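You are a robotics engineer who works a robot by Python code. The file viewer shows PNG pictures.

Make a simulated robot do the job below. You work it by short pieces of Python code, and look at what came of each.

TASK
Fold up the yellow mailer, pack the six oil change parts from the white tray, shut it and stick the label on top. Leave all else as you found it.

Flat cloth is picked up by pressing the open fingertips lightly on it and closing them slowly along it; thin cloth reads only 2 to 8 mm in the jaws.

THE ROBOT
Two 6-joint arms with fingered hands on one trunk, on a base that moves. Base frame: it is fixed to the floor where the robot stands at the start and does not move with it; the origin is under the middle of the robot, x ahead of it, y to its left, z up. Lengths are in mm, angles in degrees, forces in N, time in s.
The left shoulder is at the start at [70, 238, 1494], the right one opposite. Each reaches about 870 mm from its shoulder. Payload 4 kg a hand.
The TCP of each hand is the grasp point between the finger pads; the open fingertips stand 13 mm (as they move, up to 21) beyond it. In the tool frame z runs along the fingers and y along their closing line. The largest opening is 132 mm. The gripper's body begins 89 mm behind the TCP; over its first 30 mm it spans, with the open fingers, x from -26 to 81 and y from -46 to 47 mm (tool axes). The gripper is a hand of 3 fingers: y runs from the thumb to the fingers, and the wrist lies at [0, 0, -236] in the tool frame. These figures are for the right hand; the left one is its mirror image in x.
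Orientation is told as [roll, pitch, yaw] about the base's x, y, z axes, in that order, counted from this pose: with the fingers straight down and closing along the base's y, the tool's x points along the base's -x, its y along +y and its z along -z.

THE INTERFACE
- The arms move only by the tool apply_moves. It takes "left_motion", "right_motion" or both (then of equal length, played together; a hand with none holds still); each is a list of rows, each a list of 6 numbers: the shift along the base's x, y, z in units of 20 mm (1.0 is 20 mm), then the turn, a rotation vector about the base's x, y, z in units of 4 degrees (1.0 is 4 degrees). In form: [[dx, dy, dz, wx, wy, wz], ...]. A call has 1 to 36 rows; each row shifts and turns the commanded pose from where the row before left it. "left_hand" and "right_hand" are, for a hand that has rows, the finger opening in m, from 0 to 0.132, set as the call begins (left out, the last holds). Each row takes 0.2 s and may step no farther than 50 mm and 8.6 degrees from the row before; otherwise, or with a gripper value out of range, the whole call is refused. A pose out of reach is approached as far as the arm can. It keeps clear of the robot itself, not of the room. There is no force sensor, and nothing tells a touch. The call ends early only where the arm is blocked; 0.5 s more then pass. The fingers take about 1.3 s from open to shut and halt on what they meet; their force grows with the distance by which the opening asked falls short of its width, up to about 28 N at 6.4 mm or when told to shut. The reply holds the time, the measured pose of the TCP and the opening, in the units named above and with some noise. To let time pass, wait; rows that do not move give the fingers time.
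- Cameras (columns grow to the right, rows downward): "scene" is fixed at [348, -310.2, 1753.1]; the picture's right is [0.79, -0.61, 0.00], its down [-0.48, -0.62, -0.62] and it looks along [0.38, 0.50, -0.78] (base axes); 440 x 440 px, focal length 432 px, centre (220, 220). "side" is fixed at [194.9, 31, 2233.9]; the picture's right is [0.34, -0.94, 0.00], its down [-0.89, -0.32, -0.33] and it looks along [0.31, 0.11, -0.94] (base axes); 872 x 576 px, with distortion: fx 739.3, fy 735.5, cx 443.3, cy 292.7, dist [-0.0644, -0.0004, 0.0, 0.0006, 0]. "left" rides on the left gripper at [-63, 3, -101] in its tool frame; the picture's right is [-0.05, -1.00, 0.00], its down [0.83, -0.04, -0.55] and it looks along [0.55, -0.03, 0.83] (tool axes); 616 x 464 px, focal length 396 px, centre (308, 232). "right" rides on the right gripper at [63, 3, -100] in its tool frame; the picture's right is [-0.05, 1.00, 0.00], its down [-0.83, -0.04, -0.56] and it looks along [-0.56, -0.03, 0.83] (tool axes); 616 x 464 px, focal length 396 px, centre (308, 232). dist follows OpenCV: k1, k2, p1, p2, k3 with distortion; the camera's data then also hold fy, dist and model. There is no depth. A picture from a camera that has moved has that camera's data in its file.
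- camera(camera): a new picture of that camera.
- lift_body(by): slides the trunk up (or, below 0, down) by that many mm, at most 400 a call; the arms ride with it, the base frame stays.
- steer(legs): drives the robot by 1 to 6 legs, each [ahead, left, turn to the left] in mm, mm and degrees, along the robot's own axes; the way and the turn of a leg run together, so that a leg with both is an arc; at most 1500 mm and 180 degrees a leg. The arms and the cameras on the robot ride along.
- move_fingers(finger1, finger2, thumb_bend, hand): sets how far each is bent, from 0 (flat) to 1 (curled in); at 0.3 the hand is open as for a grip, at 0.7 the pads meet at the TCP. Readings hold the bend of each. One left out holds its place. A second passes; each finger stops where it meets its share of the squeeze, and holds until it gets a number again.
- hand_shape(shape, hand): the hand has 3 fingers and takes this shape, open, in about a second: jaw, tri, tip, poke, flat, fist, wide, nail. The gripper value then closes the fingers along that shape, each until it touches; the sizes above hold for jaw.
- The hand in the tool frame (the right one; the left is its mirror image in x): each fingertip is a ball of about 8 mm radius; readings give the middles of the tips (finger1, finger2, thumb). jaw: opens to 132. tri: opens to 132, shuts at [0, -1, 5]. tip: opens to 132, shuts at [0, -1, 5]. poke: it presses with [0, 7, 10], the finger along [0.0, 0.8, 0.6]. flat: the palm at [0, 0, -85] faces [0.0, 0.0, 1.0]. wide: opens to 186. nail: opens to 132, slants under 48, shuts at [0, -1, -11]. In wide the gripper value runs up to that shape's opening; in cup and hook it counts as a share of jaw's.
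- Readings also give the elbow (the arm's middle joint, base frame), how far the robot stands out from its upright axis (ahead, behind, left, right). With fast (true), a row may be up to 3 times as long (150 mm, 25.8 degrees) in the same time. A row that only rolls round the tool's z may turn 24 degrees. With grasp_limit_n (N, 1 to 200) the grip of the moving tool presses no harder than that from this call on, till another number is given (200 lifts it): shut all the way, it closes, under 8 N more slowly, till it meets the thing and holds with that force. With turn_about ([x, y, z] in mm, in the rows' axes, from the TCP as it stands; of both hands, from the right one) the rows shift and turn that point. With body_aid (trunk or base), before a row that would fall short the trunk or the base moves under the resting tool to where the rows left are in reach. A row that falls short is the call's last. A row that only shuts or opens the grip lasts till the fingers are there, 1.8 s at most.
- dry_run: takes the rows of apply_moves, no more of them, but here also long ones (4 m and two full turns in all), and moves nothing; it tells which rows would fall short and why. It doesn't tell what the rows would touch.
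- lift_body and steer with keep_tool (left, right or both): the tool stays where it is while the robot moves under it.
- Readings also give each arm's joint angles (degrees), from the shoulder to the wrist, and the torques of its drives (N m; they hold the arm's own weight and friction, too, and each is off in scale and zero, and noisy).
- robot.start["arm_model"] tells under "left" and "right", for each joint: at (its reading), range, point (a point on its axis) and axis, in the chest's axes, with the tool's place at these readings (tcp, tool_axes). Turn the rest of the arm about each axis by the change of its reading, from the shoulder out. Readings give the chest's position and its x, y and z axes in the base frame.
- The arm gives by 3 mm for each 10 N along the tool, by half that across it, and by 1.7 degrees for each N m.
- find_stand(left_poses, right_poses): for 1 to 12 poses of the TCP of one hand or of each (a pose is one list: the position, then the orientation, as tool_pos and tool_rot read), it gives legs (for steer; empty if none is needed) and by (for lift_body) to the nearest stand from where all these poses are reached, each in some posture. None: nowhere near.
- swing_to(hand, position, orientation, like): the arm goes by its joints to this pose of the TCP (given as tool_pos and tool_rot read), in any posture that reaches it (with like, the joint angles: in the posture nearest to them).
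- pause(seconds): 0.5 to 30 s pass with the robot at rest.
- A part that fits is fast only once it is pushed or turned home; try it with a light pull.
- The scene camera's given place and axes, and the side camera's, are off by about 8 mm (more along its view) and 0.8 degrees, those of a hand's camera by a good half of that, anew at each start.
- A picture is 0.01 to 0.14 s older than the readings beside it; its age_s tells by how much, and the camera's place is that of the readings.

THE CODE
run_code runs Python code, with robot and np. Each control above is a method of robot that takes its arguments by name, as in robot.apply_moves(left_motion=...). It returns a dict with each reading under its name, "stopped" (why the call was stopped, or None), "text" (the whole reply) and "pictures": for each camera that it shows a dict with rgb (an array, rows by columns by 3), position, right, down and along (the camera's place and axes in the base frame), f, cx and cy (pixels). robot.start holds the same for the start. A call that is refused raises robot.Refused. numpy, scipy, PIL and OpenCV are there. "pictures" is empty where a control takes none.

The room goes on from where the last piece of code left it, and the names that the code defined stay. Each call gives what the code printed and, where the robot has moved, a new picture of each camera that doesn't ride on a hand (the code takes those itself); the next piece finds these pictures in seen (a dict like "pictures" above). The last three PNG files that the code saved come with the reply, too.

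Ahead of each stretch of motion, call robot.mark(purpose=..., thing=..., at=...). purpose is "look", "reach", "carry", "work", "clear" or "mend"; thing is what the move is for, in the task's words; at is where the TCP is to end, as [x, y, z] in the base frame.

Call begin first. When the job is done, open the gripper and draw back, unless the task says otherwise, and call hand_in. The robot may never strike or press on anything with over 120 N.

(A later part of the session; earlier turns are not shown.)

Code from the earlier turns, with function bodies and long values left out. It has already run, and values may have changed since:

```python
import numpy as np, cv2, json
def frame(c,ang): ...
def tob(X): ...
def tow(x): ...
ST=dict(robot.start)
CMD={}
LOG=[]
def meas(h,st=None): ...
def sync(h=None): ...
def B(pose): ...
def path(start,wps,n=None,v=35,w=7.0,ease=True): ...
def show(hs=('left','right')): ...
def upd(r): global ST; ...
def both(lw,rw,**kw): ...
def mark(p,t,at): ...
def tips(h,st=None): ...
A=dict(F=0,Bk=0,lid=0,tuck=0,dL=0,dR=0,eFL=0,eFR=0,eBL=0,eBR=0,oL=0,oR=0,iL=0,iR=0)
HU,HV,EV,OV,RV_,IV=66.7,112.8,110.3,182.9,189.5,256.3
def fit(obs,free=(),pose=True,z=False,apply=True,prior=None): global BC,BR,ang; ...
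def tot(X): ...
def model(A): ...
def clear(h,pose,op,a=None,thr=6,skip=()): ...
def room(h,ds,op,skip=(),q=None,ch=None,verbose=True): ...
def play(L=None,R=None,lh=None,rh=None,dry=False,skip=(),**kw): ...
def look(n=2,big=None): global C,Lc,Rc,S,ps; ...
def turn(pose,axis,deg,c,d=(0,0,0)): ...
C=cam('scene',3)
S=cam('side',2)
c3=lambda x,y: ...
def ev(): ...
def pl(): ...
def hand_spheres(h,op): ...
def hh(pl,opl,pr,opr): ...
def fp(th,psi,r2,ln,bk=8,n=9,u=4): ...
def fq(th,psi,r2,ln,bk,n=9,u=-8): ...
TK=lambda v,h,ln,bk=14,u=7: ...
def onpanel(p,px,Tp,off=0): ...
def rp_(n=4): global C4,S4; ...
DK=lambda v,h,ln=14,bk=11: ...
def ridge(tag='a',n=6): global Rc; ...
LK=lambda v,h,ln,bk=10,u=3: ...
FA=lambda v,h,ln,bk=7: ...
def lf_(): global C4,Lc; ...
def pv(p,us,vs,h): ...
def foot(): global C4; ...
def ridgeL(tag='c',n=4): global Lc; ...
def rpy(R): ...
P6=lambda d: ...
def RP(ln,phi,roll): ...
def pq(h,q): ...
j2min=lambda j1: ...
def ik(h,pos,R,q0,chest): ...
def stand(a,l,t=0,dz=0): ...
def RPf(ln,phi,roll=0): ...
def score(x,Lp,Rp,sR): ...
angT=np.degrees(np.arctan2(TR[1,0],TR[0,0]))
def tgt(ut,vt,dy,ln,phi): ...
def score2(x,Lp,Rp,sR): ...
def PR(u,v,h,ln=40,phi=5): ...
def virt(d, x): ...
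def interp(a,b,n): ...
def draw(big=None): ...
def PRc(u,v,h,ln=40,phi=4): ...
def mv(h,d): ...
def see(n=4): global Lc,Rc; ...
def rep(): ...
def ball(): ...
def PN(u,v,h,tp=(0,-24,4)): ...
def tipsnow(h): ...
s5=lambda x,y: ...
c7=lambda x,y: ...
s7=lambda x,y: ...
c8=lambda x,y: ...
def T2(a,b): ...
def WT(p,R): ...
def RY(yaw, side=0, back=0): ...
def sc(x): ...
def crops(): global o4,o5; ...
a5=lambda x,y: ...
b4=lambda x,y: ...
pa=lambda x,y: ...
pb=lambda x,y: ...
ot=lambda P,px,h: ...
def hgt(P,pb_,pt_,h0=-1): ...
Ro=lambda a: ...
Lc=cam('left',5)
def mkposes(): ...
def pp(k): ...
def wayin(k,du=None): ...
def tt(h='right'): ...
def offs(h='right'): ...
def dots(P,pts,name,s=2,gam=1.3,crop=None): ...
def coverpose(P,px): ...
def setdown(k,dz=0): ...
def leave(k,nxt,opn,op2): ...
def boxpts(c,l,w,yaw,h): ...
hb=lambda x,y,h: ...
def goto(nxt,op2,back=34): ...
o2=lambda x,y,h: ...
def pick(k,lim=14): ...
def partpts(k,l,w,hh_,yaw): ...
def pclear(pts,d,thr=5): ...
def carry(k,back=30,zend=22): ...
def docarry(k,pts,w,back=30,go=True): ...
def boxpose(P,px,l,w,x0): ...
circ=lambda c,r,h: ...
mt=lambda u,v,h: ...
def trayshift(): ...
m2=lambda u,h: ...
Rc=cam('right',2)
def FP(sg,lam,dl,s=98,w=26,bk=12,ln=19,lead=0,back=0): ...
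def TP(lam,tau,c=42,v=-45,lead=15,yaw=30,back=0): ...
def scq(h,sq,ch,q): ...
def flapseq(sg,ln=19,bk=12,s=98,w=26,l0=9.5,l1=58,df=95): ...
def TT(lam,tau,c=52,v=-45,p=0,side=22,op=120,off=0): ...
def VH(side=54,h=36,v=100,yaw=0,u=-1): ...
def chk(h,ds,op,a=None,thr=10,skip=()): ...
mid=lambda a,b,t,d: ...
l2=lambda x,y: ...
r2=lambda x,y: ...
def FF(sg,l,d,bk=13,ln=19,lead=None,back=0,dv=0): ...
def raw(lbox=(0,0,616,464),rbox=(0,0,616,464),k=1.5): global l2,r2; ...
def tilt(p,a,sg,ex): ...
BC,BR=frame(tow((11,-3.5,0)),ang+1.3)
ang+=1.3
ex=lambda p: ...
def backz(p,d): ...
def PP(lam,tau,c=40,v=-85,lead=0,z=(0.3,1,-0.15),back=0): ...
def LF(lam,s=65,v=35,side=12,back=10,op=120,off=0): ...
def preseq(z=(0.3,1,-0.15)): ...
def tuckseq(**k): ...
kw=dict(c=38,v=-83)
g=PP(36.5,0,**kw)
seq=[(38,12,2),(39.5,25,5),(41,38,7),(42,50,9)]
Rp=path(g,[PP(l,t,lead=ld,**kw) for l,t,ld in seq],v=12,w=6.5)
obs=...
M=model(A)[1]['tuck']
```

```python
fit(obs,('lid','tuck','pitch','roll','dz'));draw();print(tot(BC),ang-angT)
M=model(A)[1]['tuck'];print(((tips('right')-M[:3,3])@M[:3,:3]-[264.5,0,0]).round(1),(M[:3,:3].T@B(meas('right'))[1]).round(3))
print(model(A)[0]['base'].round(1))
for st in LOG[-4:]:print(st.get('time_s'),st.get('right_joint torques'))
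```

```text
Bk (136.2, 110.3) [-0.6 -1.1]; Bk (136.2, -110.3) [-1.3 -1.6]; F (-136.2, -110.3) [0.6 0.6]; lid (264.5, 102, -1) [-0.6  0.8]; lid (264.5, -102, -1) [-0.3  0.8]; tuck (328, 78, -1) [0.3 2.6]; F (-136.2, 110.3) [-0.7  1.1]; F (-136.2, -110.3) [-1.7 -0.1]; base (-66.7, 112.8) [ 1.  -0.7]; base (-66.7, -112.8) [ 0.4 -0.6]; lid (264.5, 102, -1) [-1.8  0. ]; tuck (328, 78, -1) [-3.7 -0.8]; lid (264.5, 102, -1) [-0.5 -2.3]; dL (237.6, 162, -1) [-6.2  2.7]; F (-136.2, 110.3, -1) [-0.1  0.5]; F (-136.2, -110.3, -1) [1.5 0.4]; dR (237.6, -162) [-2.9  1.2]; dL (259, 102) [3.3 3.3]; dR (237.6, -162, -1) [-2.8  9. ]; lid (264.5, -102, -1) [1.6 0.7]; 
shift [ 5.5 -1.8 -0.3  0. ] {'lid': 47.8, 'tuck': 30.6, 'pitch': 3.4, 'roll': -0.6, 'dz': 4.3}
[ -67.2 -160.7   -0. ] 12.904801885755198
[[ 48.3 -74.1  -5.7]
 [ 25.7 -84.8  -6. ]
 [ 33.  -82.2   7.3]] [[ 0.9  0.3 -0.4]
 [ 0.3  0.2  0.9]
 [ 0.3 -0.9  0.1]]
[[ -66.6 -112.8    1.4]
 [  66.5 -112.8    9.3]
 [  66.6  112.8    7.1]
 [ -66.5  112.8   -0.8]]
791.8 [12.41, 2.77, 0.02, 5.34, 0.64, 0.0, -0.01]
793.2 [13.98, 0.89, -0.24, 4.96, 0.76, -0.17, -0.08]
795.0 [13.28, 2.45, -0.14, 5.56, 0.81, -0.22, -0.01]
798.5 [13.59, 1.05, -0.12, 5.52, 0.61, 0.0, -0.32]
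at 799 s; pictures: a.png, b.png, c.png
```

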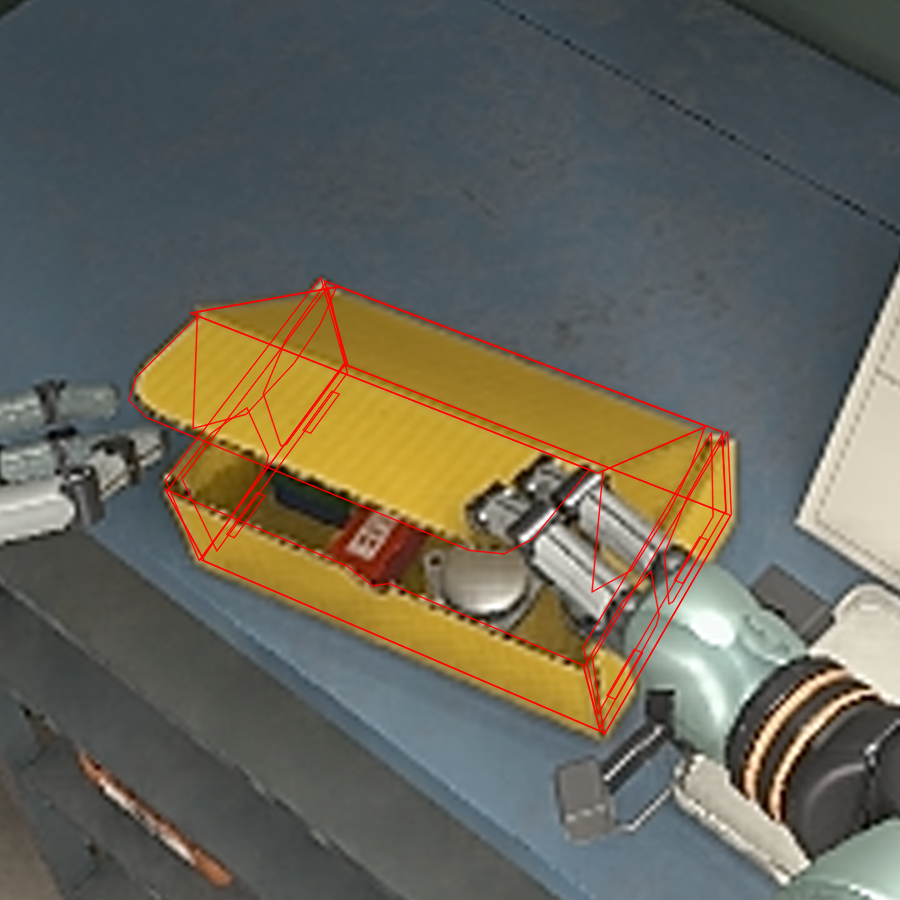

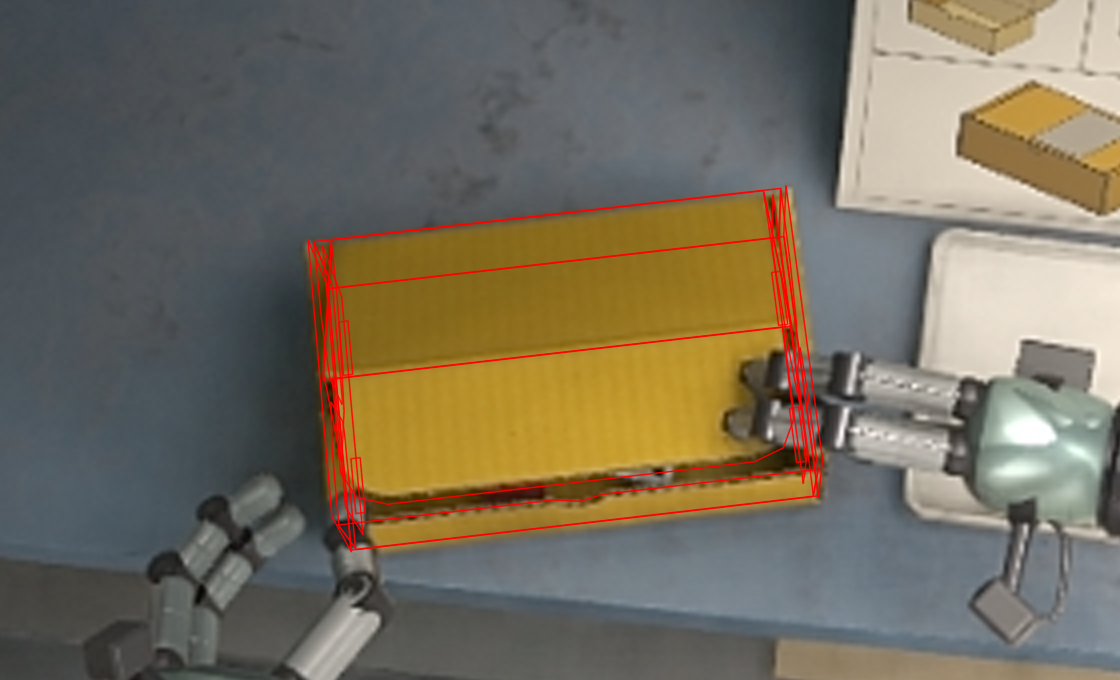

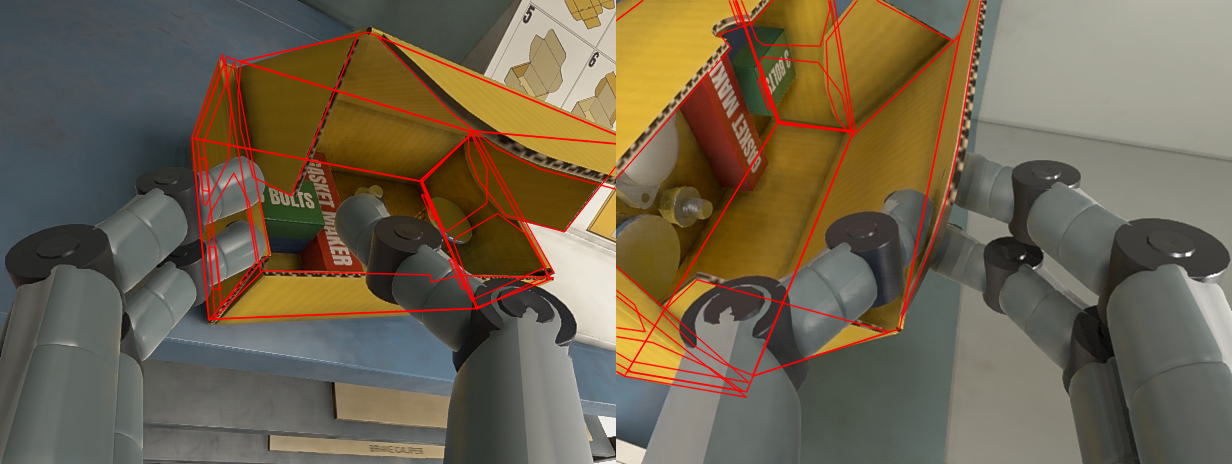

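```python
Apitched=dict(A);A.update(pitch=0,roll=0,dz=0,lid=48,tuck=30)
def tuckseq(**k):
    L=[(38,42,52,-5),(48,60,50,8),(54,80,47,20),(56,103,43,28),(61,105,42,26),(66,102,42,22)]
    return [(TT(l,t,c,p=p,**k),l,t) for l,t,c,p in L]
qr=np.array(ST['right_joint angles']);ql=np.array([35,0,0,60,40,-80,0.])
pre=[meas('right'),PP(48,55,c=36,v=-83,lead=20),PP(48,75,c=36,v=-83,lead=20)]
for da,dl,dz in[(0,0,-200),(0,60,-200),(30,60,-135),(45,60,-110),(45,90,-110),(60,90,-80),(60,120,-80),(80,120,-50)]:
    ch=stand(da,dl,0,dz)
    t=[min(scq('right',[x[0] for x in tuckseq(v=v,side=side)],ch,np.array([30,-5,0,70,0,-80,0.]))[0]) for v,side in[(-45,10),(-45,18),(-55,26)]]
    vv=[scq('left',[VH(side,h,v)],ch,ql)[0][0] for side,h,v in[(54,36,100),(45,40,98)]]
    o,Q=scq('right',pre,ch,qr)
    print(da,dl,dz,'tuck',t,'V',vv,'pre',o,Q[-1])
print(tob(np.array(ST['chest position'])),ang)
```

```text
0 0 -200 tuck [-14, -15, 0] V [6, 10] pre [21, 21, 21] [  27.   10.    0.   74.   89.  -81. -131.]
0 60 -200 tuck [0, 2, 3] V [7, 10] pre [29, 25, 24] [  28.   17.    0.   70.   96.  -84. -134.]
30 60 -135 tuck [-4, 2, 4] V [7, 11] pre [28, 24, 23] [  22.   17.    0.   67.   97.  -83. -142.]
45 60 -110 tuck [-6, 0, 4] V [7, 12] pre [28, 24, 22] [  19.   17.    0.   67.   98.  -83. -146.]
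45 90 -110 tuck [-1, 1, 3] V [7, 9] pre [27, 23, 21] [  20.   20.    0.   63.  101.  -85. -148.]
60 90 -80 tuck [-1, 2, 4] V [5, 8] pre [26, 22, 19] [  19.   19.    0.   61.  101.  -85. -152.]
60 120 -80 tuck [0, 2, 3] V [4, 6] pre [25, 20, 17] [  20.   22.    0.   57.  103.  -87. -154.]
80 120 -50 tuck [1, 2, 4] V [3, 5] pre [24, 19, 13] [  18.   22.    0.   54.  104.  -87. -159.]
[-662.4   33.2  607.1] 26.53343510127855
at 799 s; pictures: none, as the robot has not moved
```

```python
for da,dl,dz in[(30,70,-120),(45,85,-90),(60,100,-60)]:
    ch=stand(da,dl,0,dz);print(da,dl,dz,[scq('left',[VH(side,h,v)],ch,ql) for side,h,v in[(48,38,99)]])
    for v,side in[(-40,18),(-45,24)]:
        o,Q=scq('right',[x[0] for x in tuckseq(v=v,side=side)],ch,np.array([30,-5,0,70,0,-80,0.]));print('  ',v,side,o,Q[0],Q[-1])
for side,h,v in[(54,36,100),(48,38,99),(48,36,104),(48,34,108)]:
    for op in(150,160,170,184):print(side,h,v,op,clear('left',VH(side,h,v),op,{'lid':60,'tuck':100},thr=5))
```

```text
30 70 -120 [([7], array([[ 44.,  -3.,   0.,  37.,  47., -80.,  -3.]]))]
   -40 18 [5, 7, 4, 2, 3, 4] [  59.   -6.    0.   47.   16. -110.    8.] [ 29.  -8.   0.  84.  11. -92.  -2.]
   -45 24 [6, 8, 8, 7, 7, 8] [  59.   -3.    0.   47.   24. -109.    8.] [ 29.  -4.   0.  83.  21. -91.  -2.]
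45 85 -90 [([6], array([[ 42.,  -4.,   0.,  35.,  46., -76.,  -6.]]))]
   -40 18 [4, 8, 5, 4, 4, 5] [  53.   -5.    0.   53.   16. -111.    7.] [ 24.  -6.   0.  86.  13. -89.  -3.]
   -45 24 [5, 10, 10, 9, 9, 9] [  53.   -2.    0.   53.   24. -110.    7.] [ 25.  -2.   0.  84.  24. -88.  -4.]
60 100 -60 [([4], array([[ 41.,  -5.,   0.,  30.,  47., -72.,  -9.]]))]
   -40 18 [5, 9, 6, 6, 6, 6] [  48.   -3.    0.   58.   17. -110.    5.] [ 20.  -4.   0.  86.  15. -86.  -4.]
   -45 24 [6, 12, 11, 11, 11, 11] [  48.   -0.    0.   57.   25. -109.    5.] [ 21.   1.   0.  84.  26. -85.  -6.]
54 36 100 150 ['F:T2 -3', 'Bk:A2 -6', 'lid:A2 4', 'dL:A2 4', 'eFL:T2 -3', 'eBL:A2 -5', 'oL:A1 -6', 'iL:A2 0']
54 36 100 160 ['F:T2 1', 'Bk:A2 -2', 'eFL:T2 1', 'eBL:A2 -1', 'oL:A1 -3', 'iL:A2 4']
54 36 100 170 ['Bk:A2 2', 'eBL:A1 3', 'oL:A1 0']
54 36 100 184 []
48 38 99 150 ['F:T2 -5', 'Bk:A1 -7', 'lid:A2 -0', 'dL:A2 1', 'eFL:T2 -5', 'eBL:A1 -7', 'oL:A1 -9', 'iL:A2 -2']
48 38 99 160 ['F:T2 -1', 'Bk:A1 -4', 'lid:A2 2', 'dL:A2 3', 'eFL:T2 -1', 'eBL:A1 -3', 'oL:A1 -5', 'iL:A2 2']
48 38 99 170 ['F:T2 3', 'Bk:A1 -0', 'eFL:T2 3', 'eBL:A1 0', 'oL:A1 -2']
48 38 99 184 ['Bk:A1 5', 'oL:A1 3']
48 36 104 150 ['F:T2 -1', 'Bk:A2 -5', 'lid:A2 4', 'dL:A2 5', 'eFL:T2 -1', 'eBL:A2 -5', 'oL:A2 -6', 'iL:A2 1']
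48 36 104 160 ['F:T2 3', 'Bk:A2 -1', 'eFL:T2 3', 'eBL:A2 -1', 'oL:A1 -3']
48 36 104 170 ['Bk:A2 3', 'eBL:A2 3', 'oL:A1 1']
48 36 104 184 []
48 34 108 150 ['F:T2 1', 'Bk:A2 -3', 'eFL:T2 1', 'eBL:A2 -3', 'oL:A2 -5', 'iL:A2 4']
48 34 108 160 ['Bk:A2 1', 'eBL:A2 1', 'oL:A2 -1']
48 34 108 170 ['Bk:A2 5', 'oL:A2 3']
48 34 108 184 []
at 799 s; pictures: none, as the robot has not moved
```

```python
hd=np.radians(ST['robot x, y, heading'][2]);shiftw=np.array([40*np.cos(hd)-80*np.sin(hd),40*np.sin(hd)+80*np.cos(hd),-95])
hov=VH(50,118,212,u=-8);park=(hov[0]-shiftw,hov[1]);print(B(park)[0],B(CMD['left'])[0])
sync('left')
m=mid(CMD['left'],park,.45,(-16,40,-6))
pc=B(CMD['right'])[0]+B(CMD['right'])[1]@[0,0,4]
rel=turn(CMD['right'],(0,1,0),11,pc,(0,0,-1))
Lp,Rp=both([m,park],[rel],v=30,w=8);print(len(Lp))
chk('left',Lp,22,Apitched,thr=20);play(Lp,Rp,dry=True)
for k in(.3,.6,1):print(clear('left',(park[0]+shiftw*[k,k,0],park[1]),22,thr=25),clear('left',(park[0]+shiftw*[1,1,k],park[1]),22,thr=25))
room('left',[hov],184,ch=stand(40,80,0,-95),q=np.array([35,0,0,60,40,-80,0.]));print(scq('left',[hov,VH(50,37,101)],stand(40,80,0,-95),np.array([35,0,0,60,40,-80,0.])))
```

```text
[-52.3 134.3 213. ] [-84.7 119.5 113.9]
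12
left []
left room {}
right room {}
left rows 12 ik err 0.0 margin 6 maxstep 7 end q [ 36.   9.   0.  58.  58. -94.   3.] []
right rows 12 ik err 0.0 margin 19 maxstep 1 end q [  28.    7.    0.   43.   88.  -77. -107.] []
every row is in reach

[] []
[] []
[] []
left room {}
([18, 4], array([[ 36.,   9.,   0.,  58.,  58., -94.,   3.],
       [ 44.,  -3.,   0.,  31.,  50., -76.,  -8.]]))
at 799 s; pictures: scene, side
```

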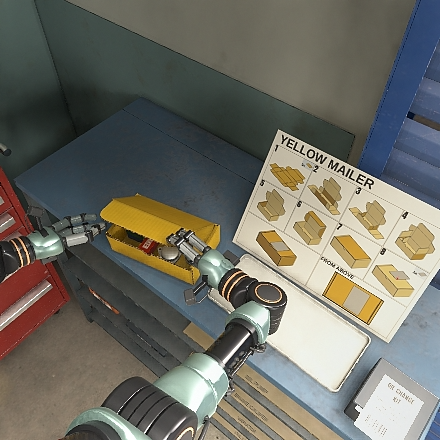

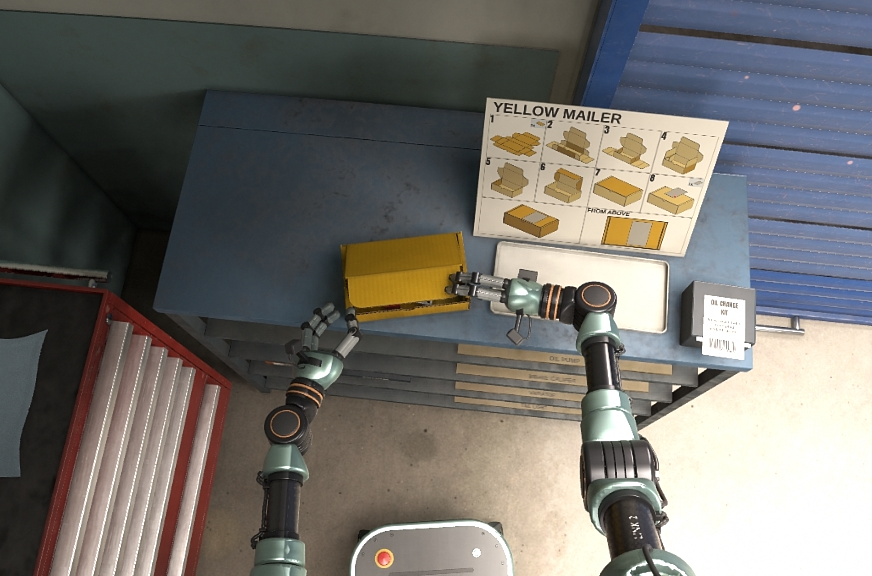

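```python
mark('reach','left end of the yellow mailer',VH(50,37,101)[0])
play(Lp,Rp);show();p0=meas('right')
r=upd(robot.steer(legs=[[42,80,0]],keep_tool='right'));print(r['text'][:60],meas('right')[0]-p0[0])
r=upd(robot.lift_body(by=-100,keep_tool='right'));print(r['text'][:60],meas('right')[0]-p0[0]);sync();show()
print(tob(np.array(ST['chest position'])));look(2)
```

```text
left box pos [-51.3 134.  213. ] meas-cmd [ 1.  -0.3  0. ] rot dev [0.2 0.2 0.1] w 21.4 wide q [35.6, 8.9, 0.0, 59.6, 57.3, -94.4, 3.4] tq [13.82, 1.47, -0.11, 6.52, 0.58, -0.15, 0.03]
right box pos [-74.1 -83.7 166.5] meas-cmd [0.1 2.4 2.3] rot dev [-0.1  0.1  0.3] w 0.1 wide q [27.8, 6.9, 0.0, 44.1, 87.9, -77.2, -106.0] tq [13.22, 1.81, -0.24, 5.15, 0.58, -0.24, -0.21]
time_s: 803.6
left_tool_pos: [529.2, 446.8, 1095.8]
left_too [-0.8  0.2 -1.4]
time_s: 805.7
left_tool_pos: [528.5, 446.6, 995.4]
left_tool [ 0.4 -1.8 -1. ]
left box pos [ -6.1 211.4 112.8] meas-cmd [0. 0. 0.] rot dev [0. 0. 0.] w 21.4 wide q [35.6, 8.9, 0.0, 59.2, 57.3, -94.2, 3.3] tq [14.38, 1.19, -0.14, 5.96, 0.57, 0.04, -0.07]
right box pos [-74.5 -85.5 165.5] meas-cmd [0. 0. 0.] rot dev [0. 0. 0.] w 0.1 wide q [15.5, 20.6, 0.0, 76.6, 97.4, -80.4, -84.8] tq [11.58, 4.8, -0.15, 5.55, 0.8, 0.1, -0.27]
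[-617.   110.8  507.3]
at 806 s; pictures: scene, side, a.png, b.png, c.png
```

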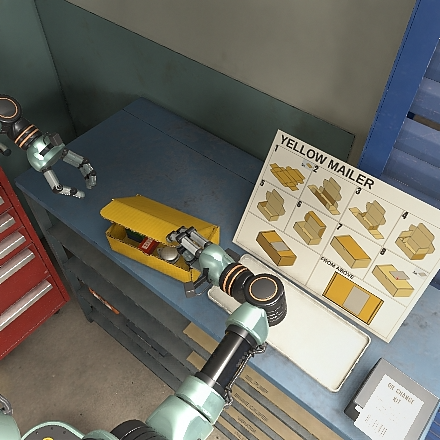

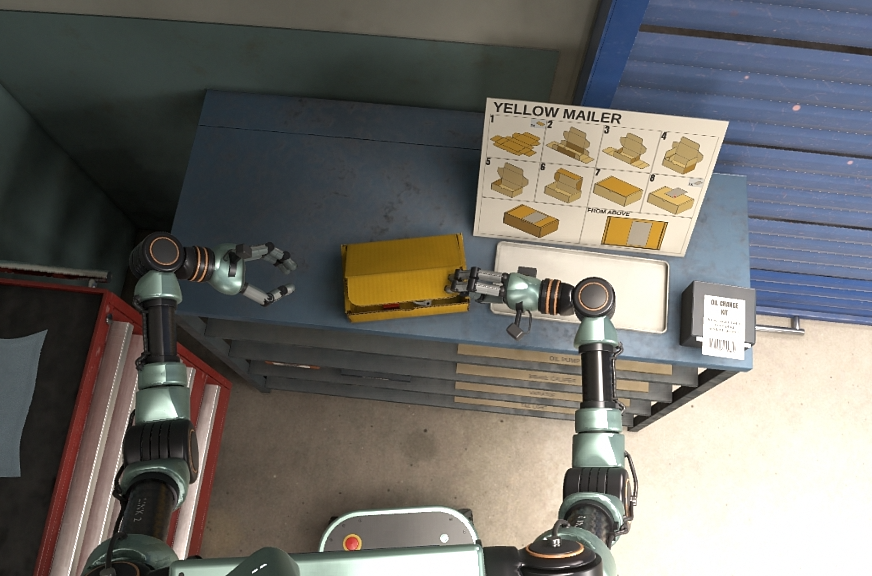

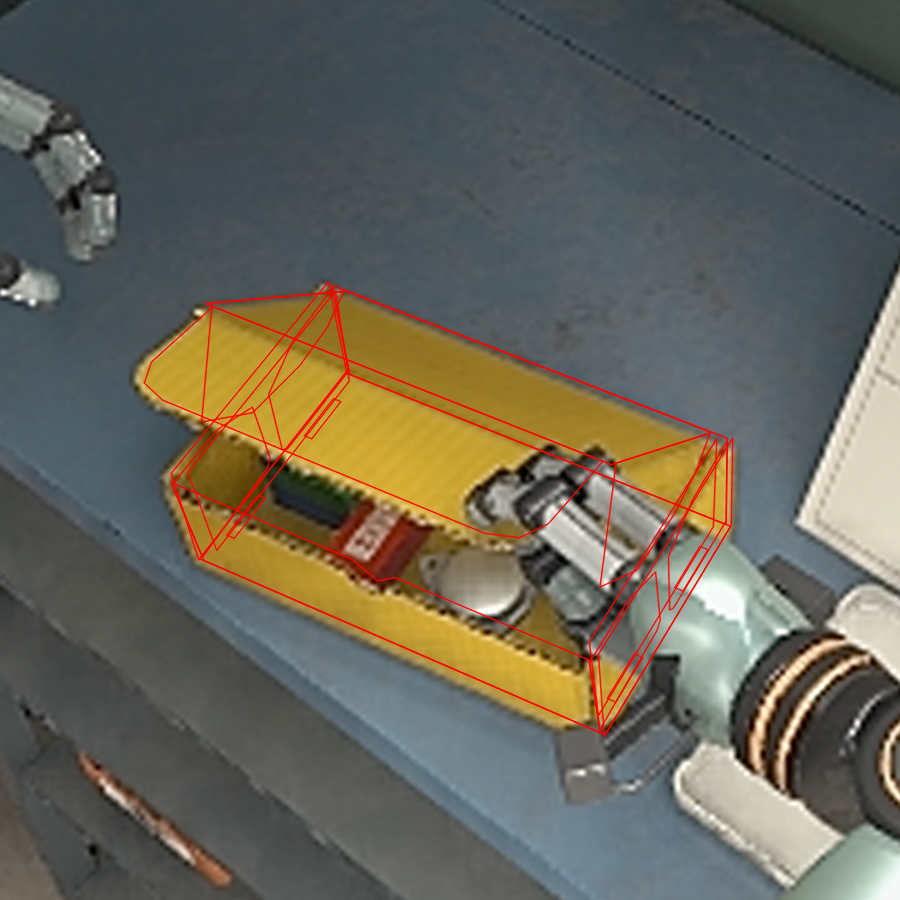

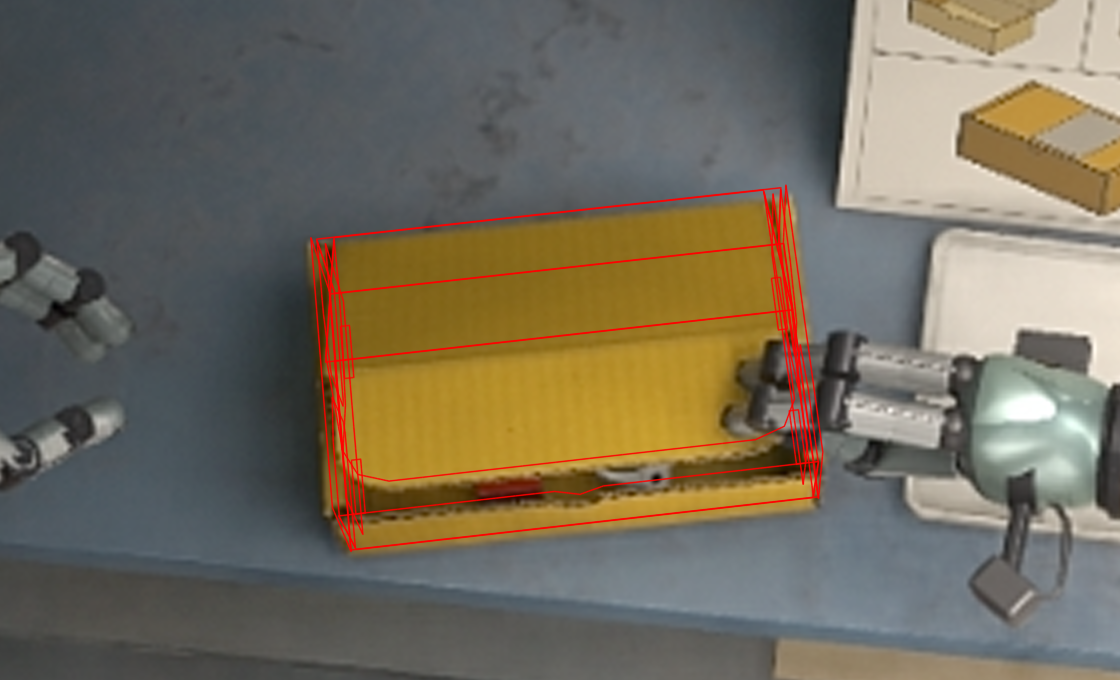

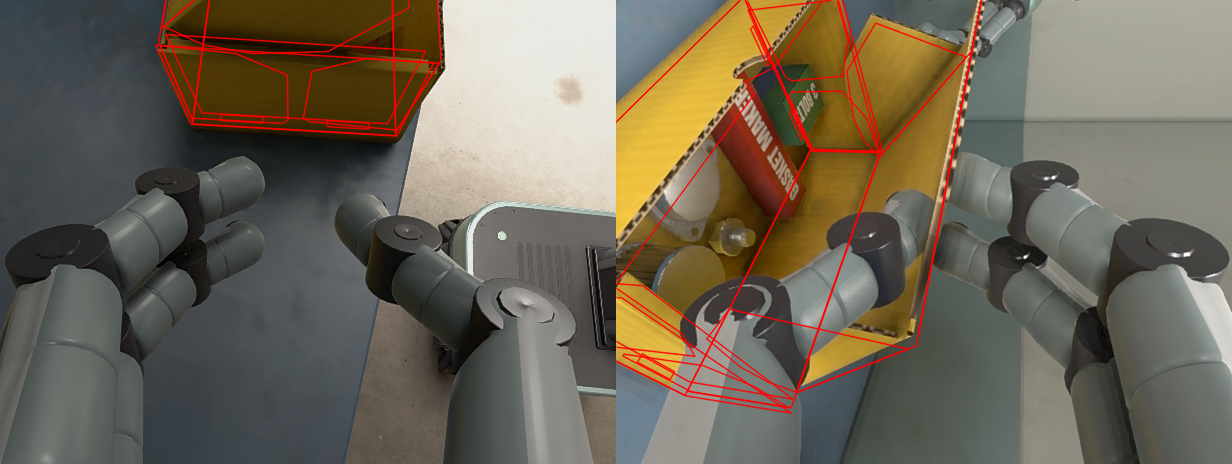

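```python
raw((120,0,520,360),(0,0,400,360),2)
```

```text
at 806 s; pictures: a.png, b.png, c.png
```

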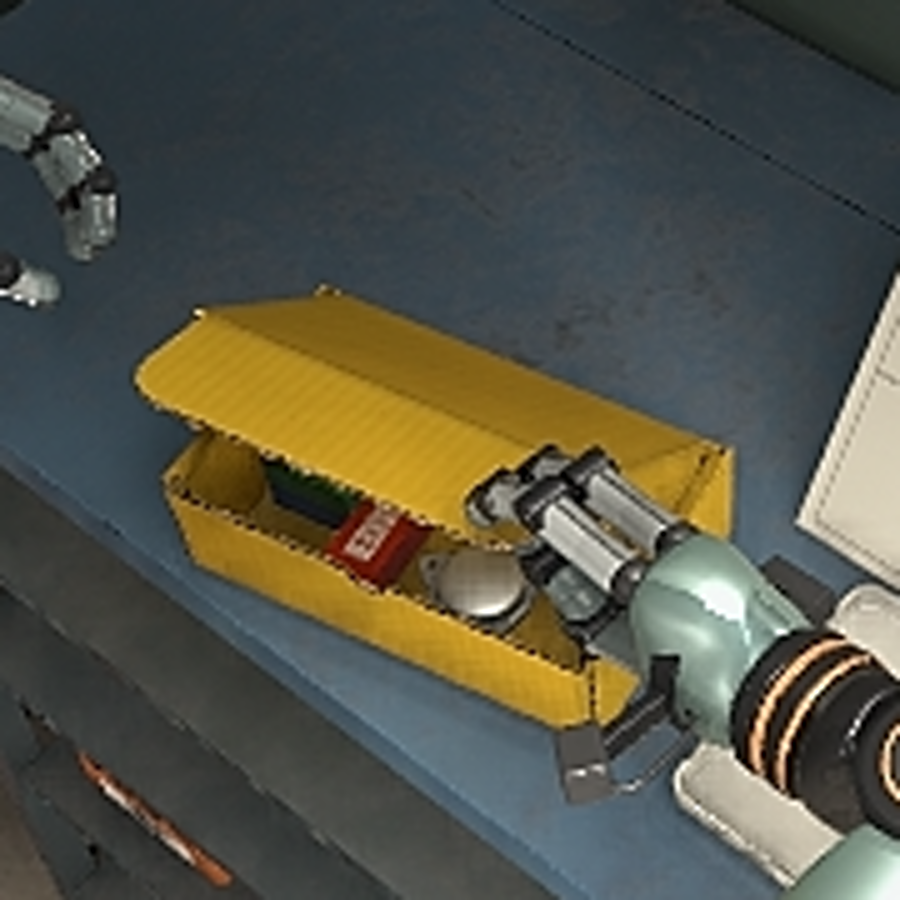

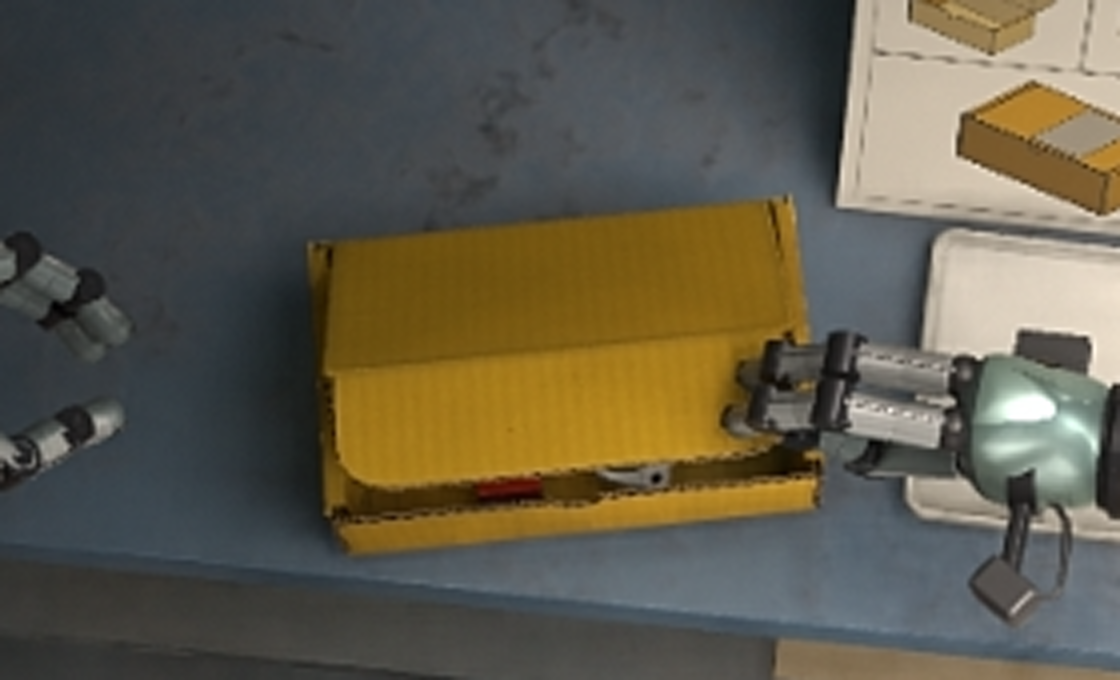

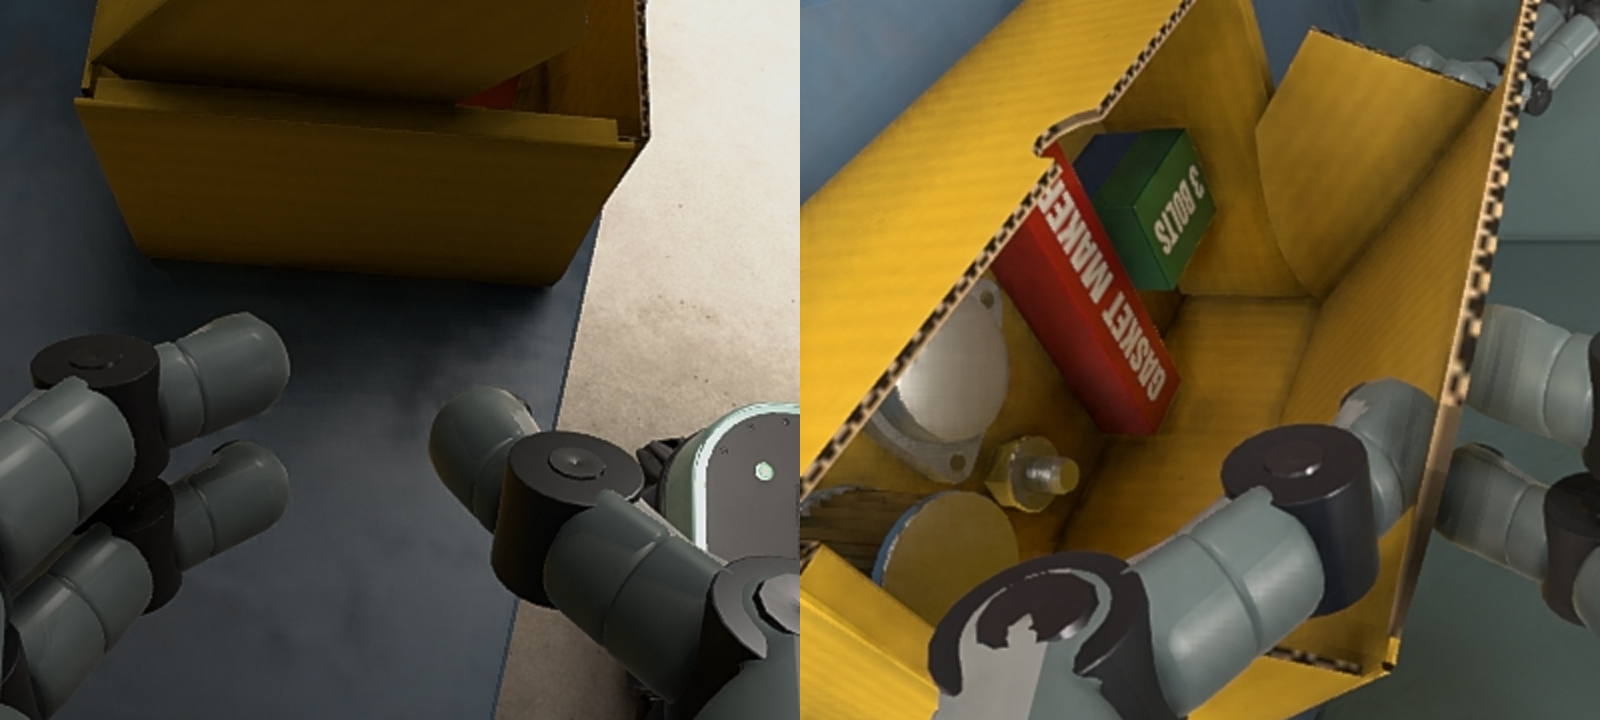

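```python
obs=[(S,'Bk',(136.2,EV,-1),b4(317,244)),(S,'Bk',(136.2,-EV,-1),b4(784,199)),(S,'F',(-136.2,-EV,-1),b4(815,473)),(S,'F',(-136.2,EV,-1),b4(334,518)),(S,'lid',(264.5,102,-1),b4(323,373)),(S,'lid',(264.5,-102,-1),b4(794,330)),(S,'tuck',(328,78,-1),b4(385,487)),
(C,'F',(-136.2,EV,-1),a5(168,491)),(C,'F',(-136.2,-EV,-1),a5(584,674)),(C,'base',(-HU,HV,-2),a5(194,564)),(C,'lid',(264.5,102,-1),a5(200,315)),(C,'tuck',(328,78,-1),a5(160,408)),
(Lc,'F',(-136.2,EV,-1),l2(645,138)),(Lc,'oL',(67.5,OV,-2),l2(76,99)),(Lc,'oL',(-67.5,OV,-2),l2(636,148)),(Lc,'oL',(67.5,HV,-2),l2(138,250)),(Lc,'oL',(-67.5,HV,-2),l2(560,279)),
(Rc,'dL',(259,102),r2(1495,90)),(Rc,'dL',(237.6,162),r2(1312,31)),(Rc,'lid',(264.5,-102,-1),r2(1388,665)),(Rc,'dR',(259,-102,-1),r2(1360,669)),(Rc,'F',(-136.2,-11.2,-1),r2(1058,170)),(Rc,'F',(-136.2,11.2,-1),r2(1104,112))]
fit(obs,('lid','tuck','pitch','roll','dz'));draw();print(tot(BC),ang-angT);print(model(A)[0]['base'].round(1))
M=model(A)[1]['tuck'];print(((tips('right')-M[:3,3])@M[:3,:3]-[264.5,0,0]).round(1),(M[:3,:3].T@B(meas('right'))[1]).round(3))
```

```text
Bk (136.2, 110.3, -1) [-0.8 -0.8]; Bk (136.2, -110.3, -1) [-1.2 -1.4]; F (-136.2, -110.3, -1) [-0.1  0.6]; F (-136.2, 110.3, -1) [0.2 1.8]; lid (264.5, 102, -1) [-0.   0.6]; lid (264.5, -102, -1) [-0.9 -0.7]; tuck (328, 78, -1) [-0.2  1.3]; F (-136.2, 110.3, -1) [-0.9 -0.4]; F (-136.2, -110.3, -1) [-1.  -0.5]; base (-66.7, 112.8, -2) [ 0.6 -0.4]; lid (264.5, 102, -1) [-0.9 -0.5]; tuck (328, 78, -1) [-2.1 -0.8]; F (-136.2, 110.3, -1) [ 3.5 -1. ]; oL (67.5, 182.9, -2) [ 0.5 -1.9]; oL (-67.5, 182.9, -2) [-0.8 -0.4]; oL (67.5, 112.8, -2) [0.7 1.5]; oL (-67.5, 112.8, -2) [-3.9  4. ]; dL (259, 102) [-0.2  1.9]; dL (237.6, 162) [-1.1  0.6]; lid (264.5, -102, -1) [-1.2 -0.9]; dR (259, -102, -1) [2.2 2.8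]; F (-136.2, -11.2, -1) [ 0.7 -2.7]; F (-136.2, 11.2, -1) [-1.7  0.6]; 
shift [-1.1  1.9 -0.5 -0. ] {'lid': 48.6, 'tuck': 24.5, 'pitch': 1.9, 'roll': 0.2, 'dz': -0.4}
[ -68.7 -159.    -0. ] 12.41413988654445
[[ -66.7 -112.8   -2.9]
 [  66.7 -112.8    1.5]
 [  66.7  112.8    2.2]
 [ -66.7  112.8   -2.3]]
[[ 51.4 -76.8  -9.3]
 [ 27.  -84.9  -9.1]
 [ 36.6 -85.4   3.7]] [[ 0.9  0.2 -0.3]
 [ 0.3  0.2  0.9]
 [ 0.2 -1.   0.1]]
at 806 s; pictures: a.png, b.png, c.png
```

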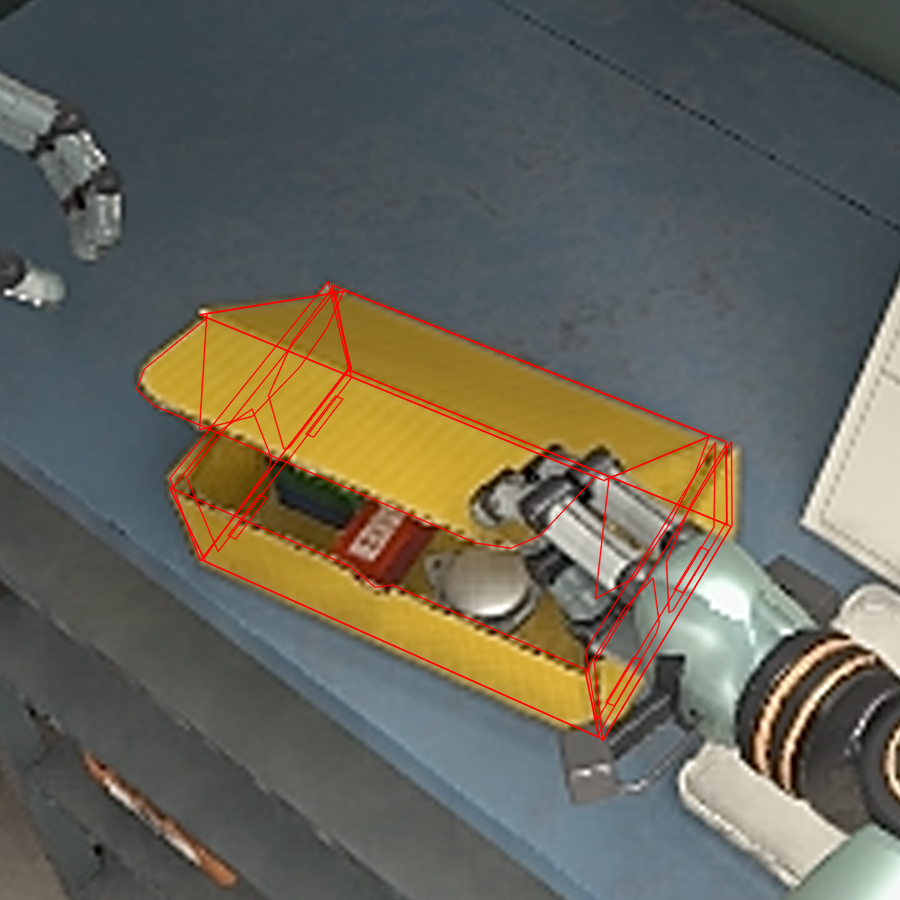

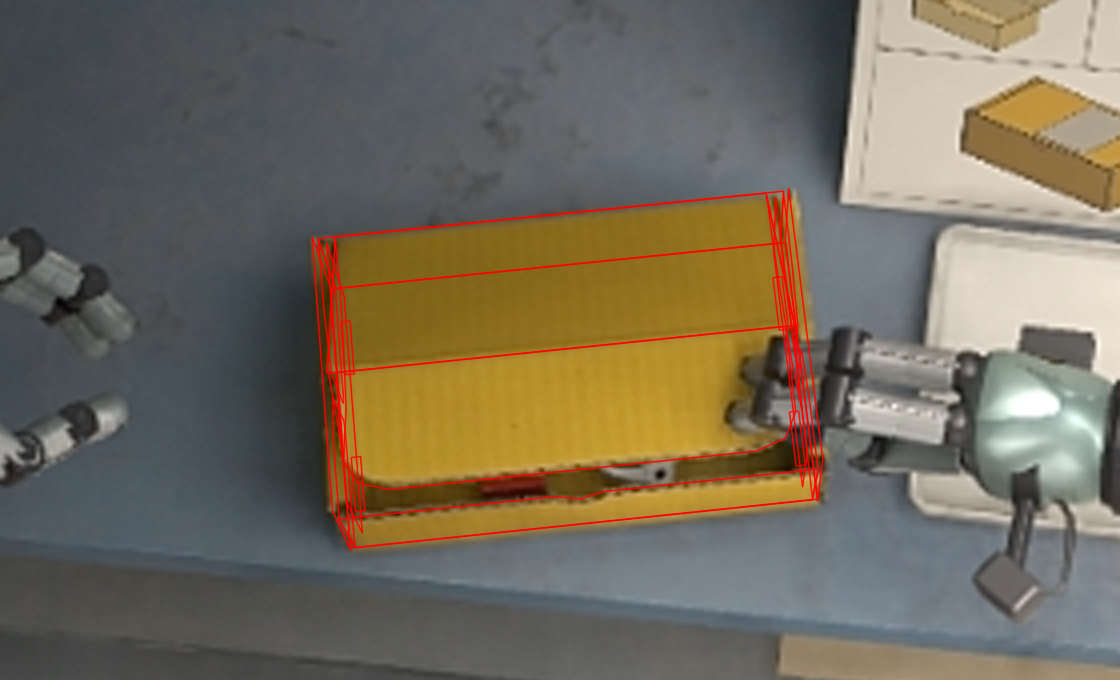

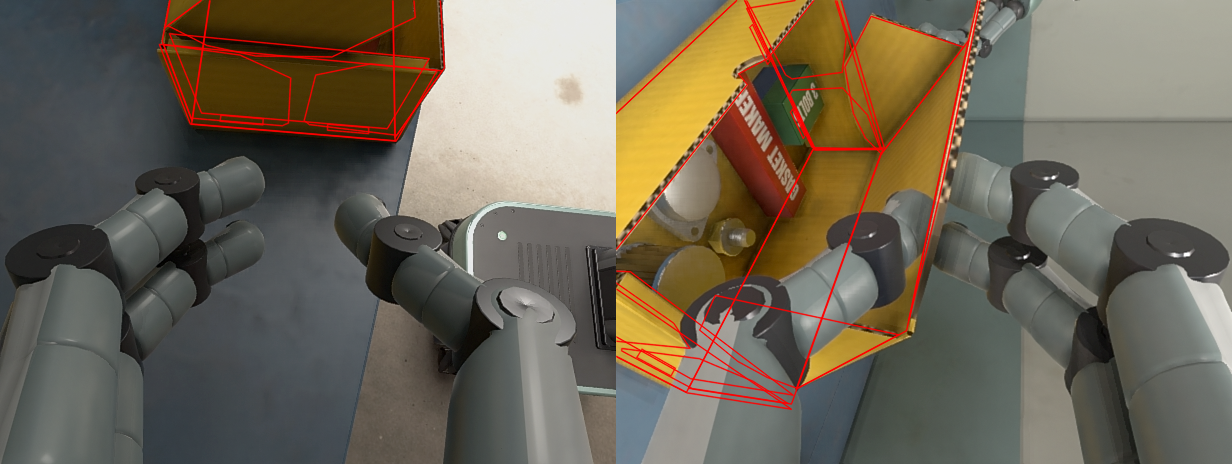

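```python
Ap=dict(A);A.update(pitch=0,roll=0,dz=0,lid=45,tuck=24)
BC,BR=frame(tow((-.5,0,0)),ang)
g=VH(50,37,102,u=0)
Lp,Rp=both([VH(50,75,158,u=-2),(g[0],g[1],13)],[turn(CMD['right'],(0,1,0),4.5,(66.7,0,69.1))],v=16,w=6);print(len(Lp))
chk('left',Lp[-4:],184,thr=7)
play(Lp,Rp,184,None);show();look(2)
```

```text
11
left [(3, ['oL:A1 6'])]
left box pos [  0.3 100.8  37.6] meas-cmd [ 0.3 -1.2  0.6] rot dev [0.4 0.  0.2] w 185.0 wide q [42.0, -2.8, 0.0, 35.4, 48.8, -77.8, -6.5] tq [15.38, -0.59, -0.15, 6.32, 0.65, -0.27, 0.01]
right box pos [-64.4 -86.1 174.9] meas-cmd [-0.3  1.9 -1.2] rot dev [ 0.2 -0.4 -0.1] w 0.1 wide q [17.7, 20.3, 0.0, 76.2, 95.6, -81.8, -78.9] tq [11.75, 5.3, -0.35, 5.77, 0.76, 0.23, -0.18]
at 809 s; pictures: scene, side, a.png, b.png, c.png
```

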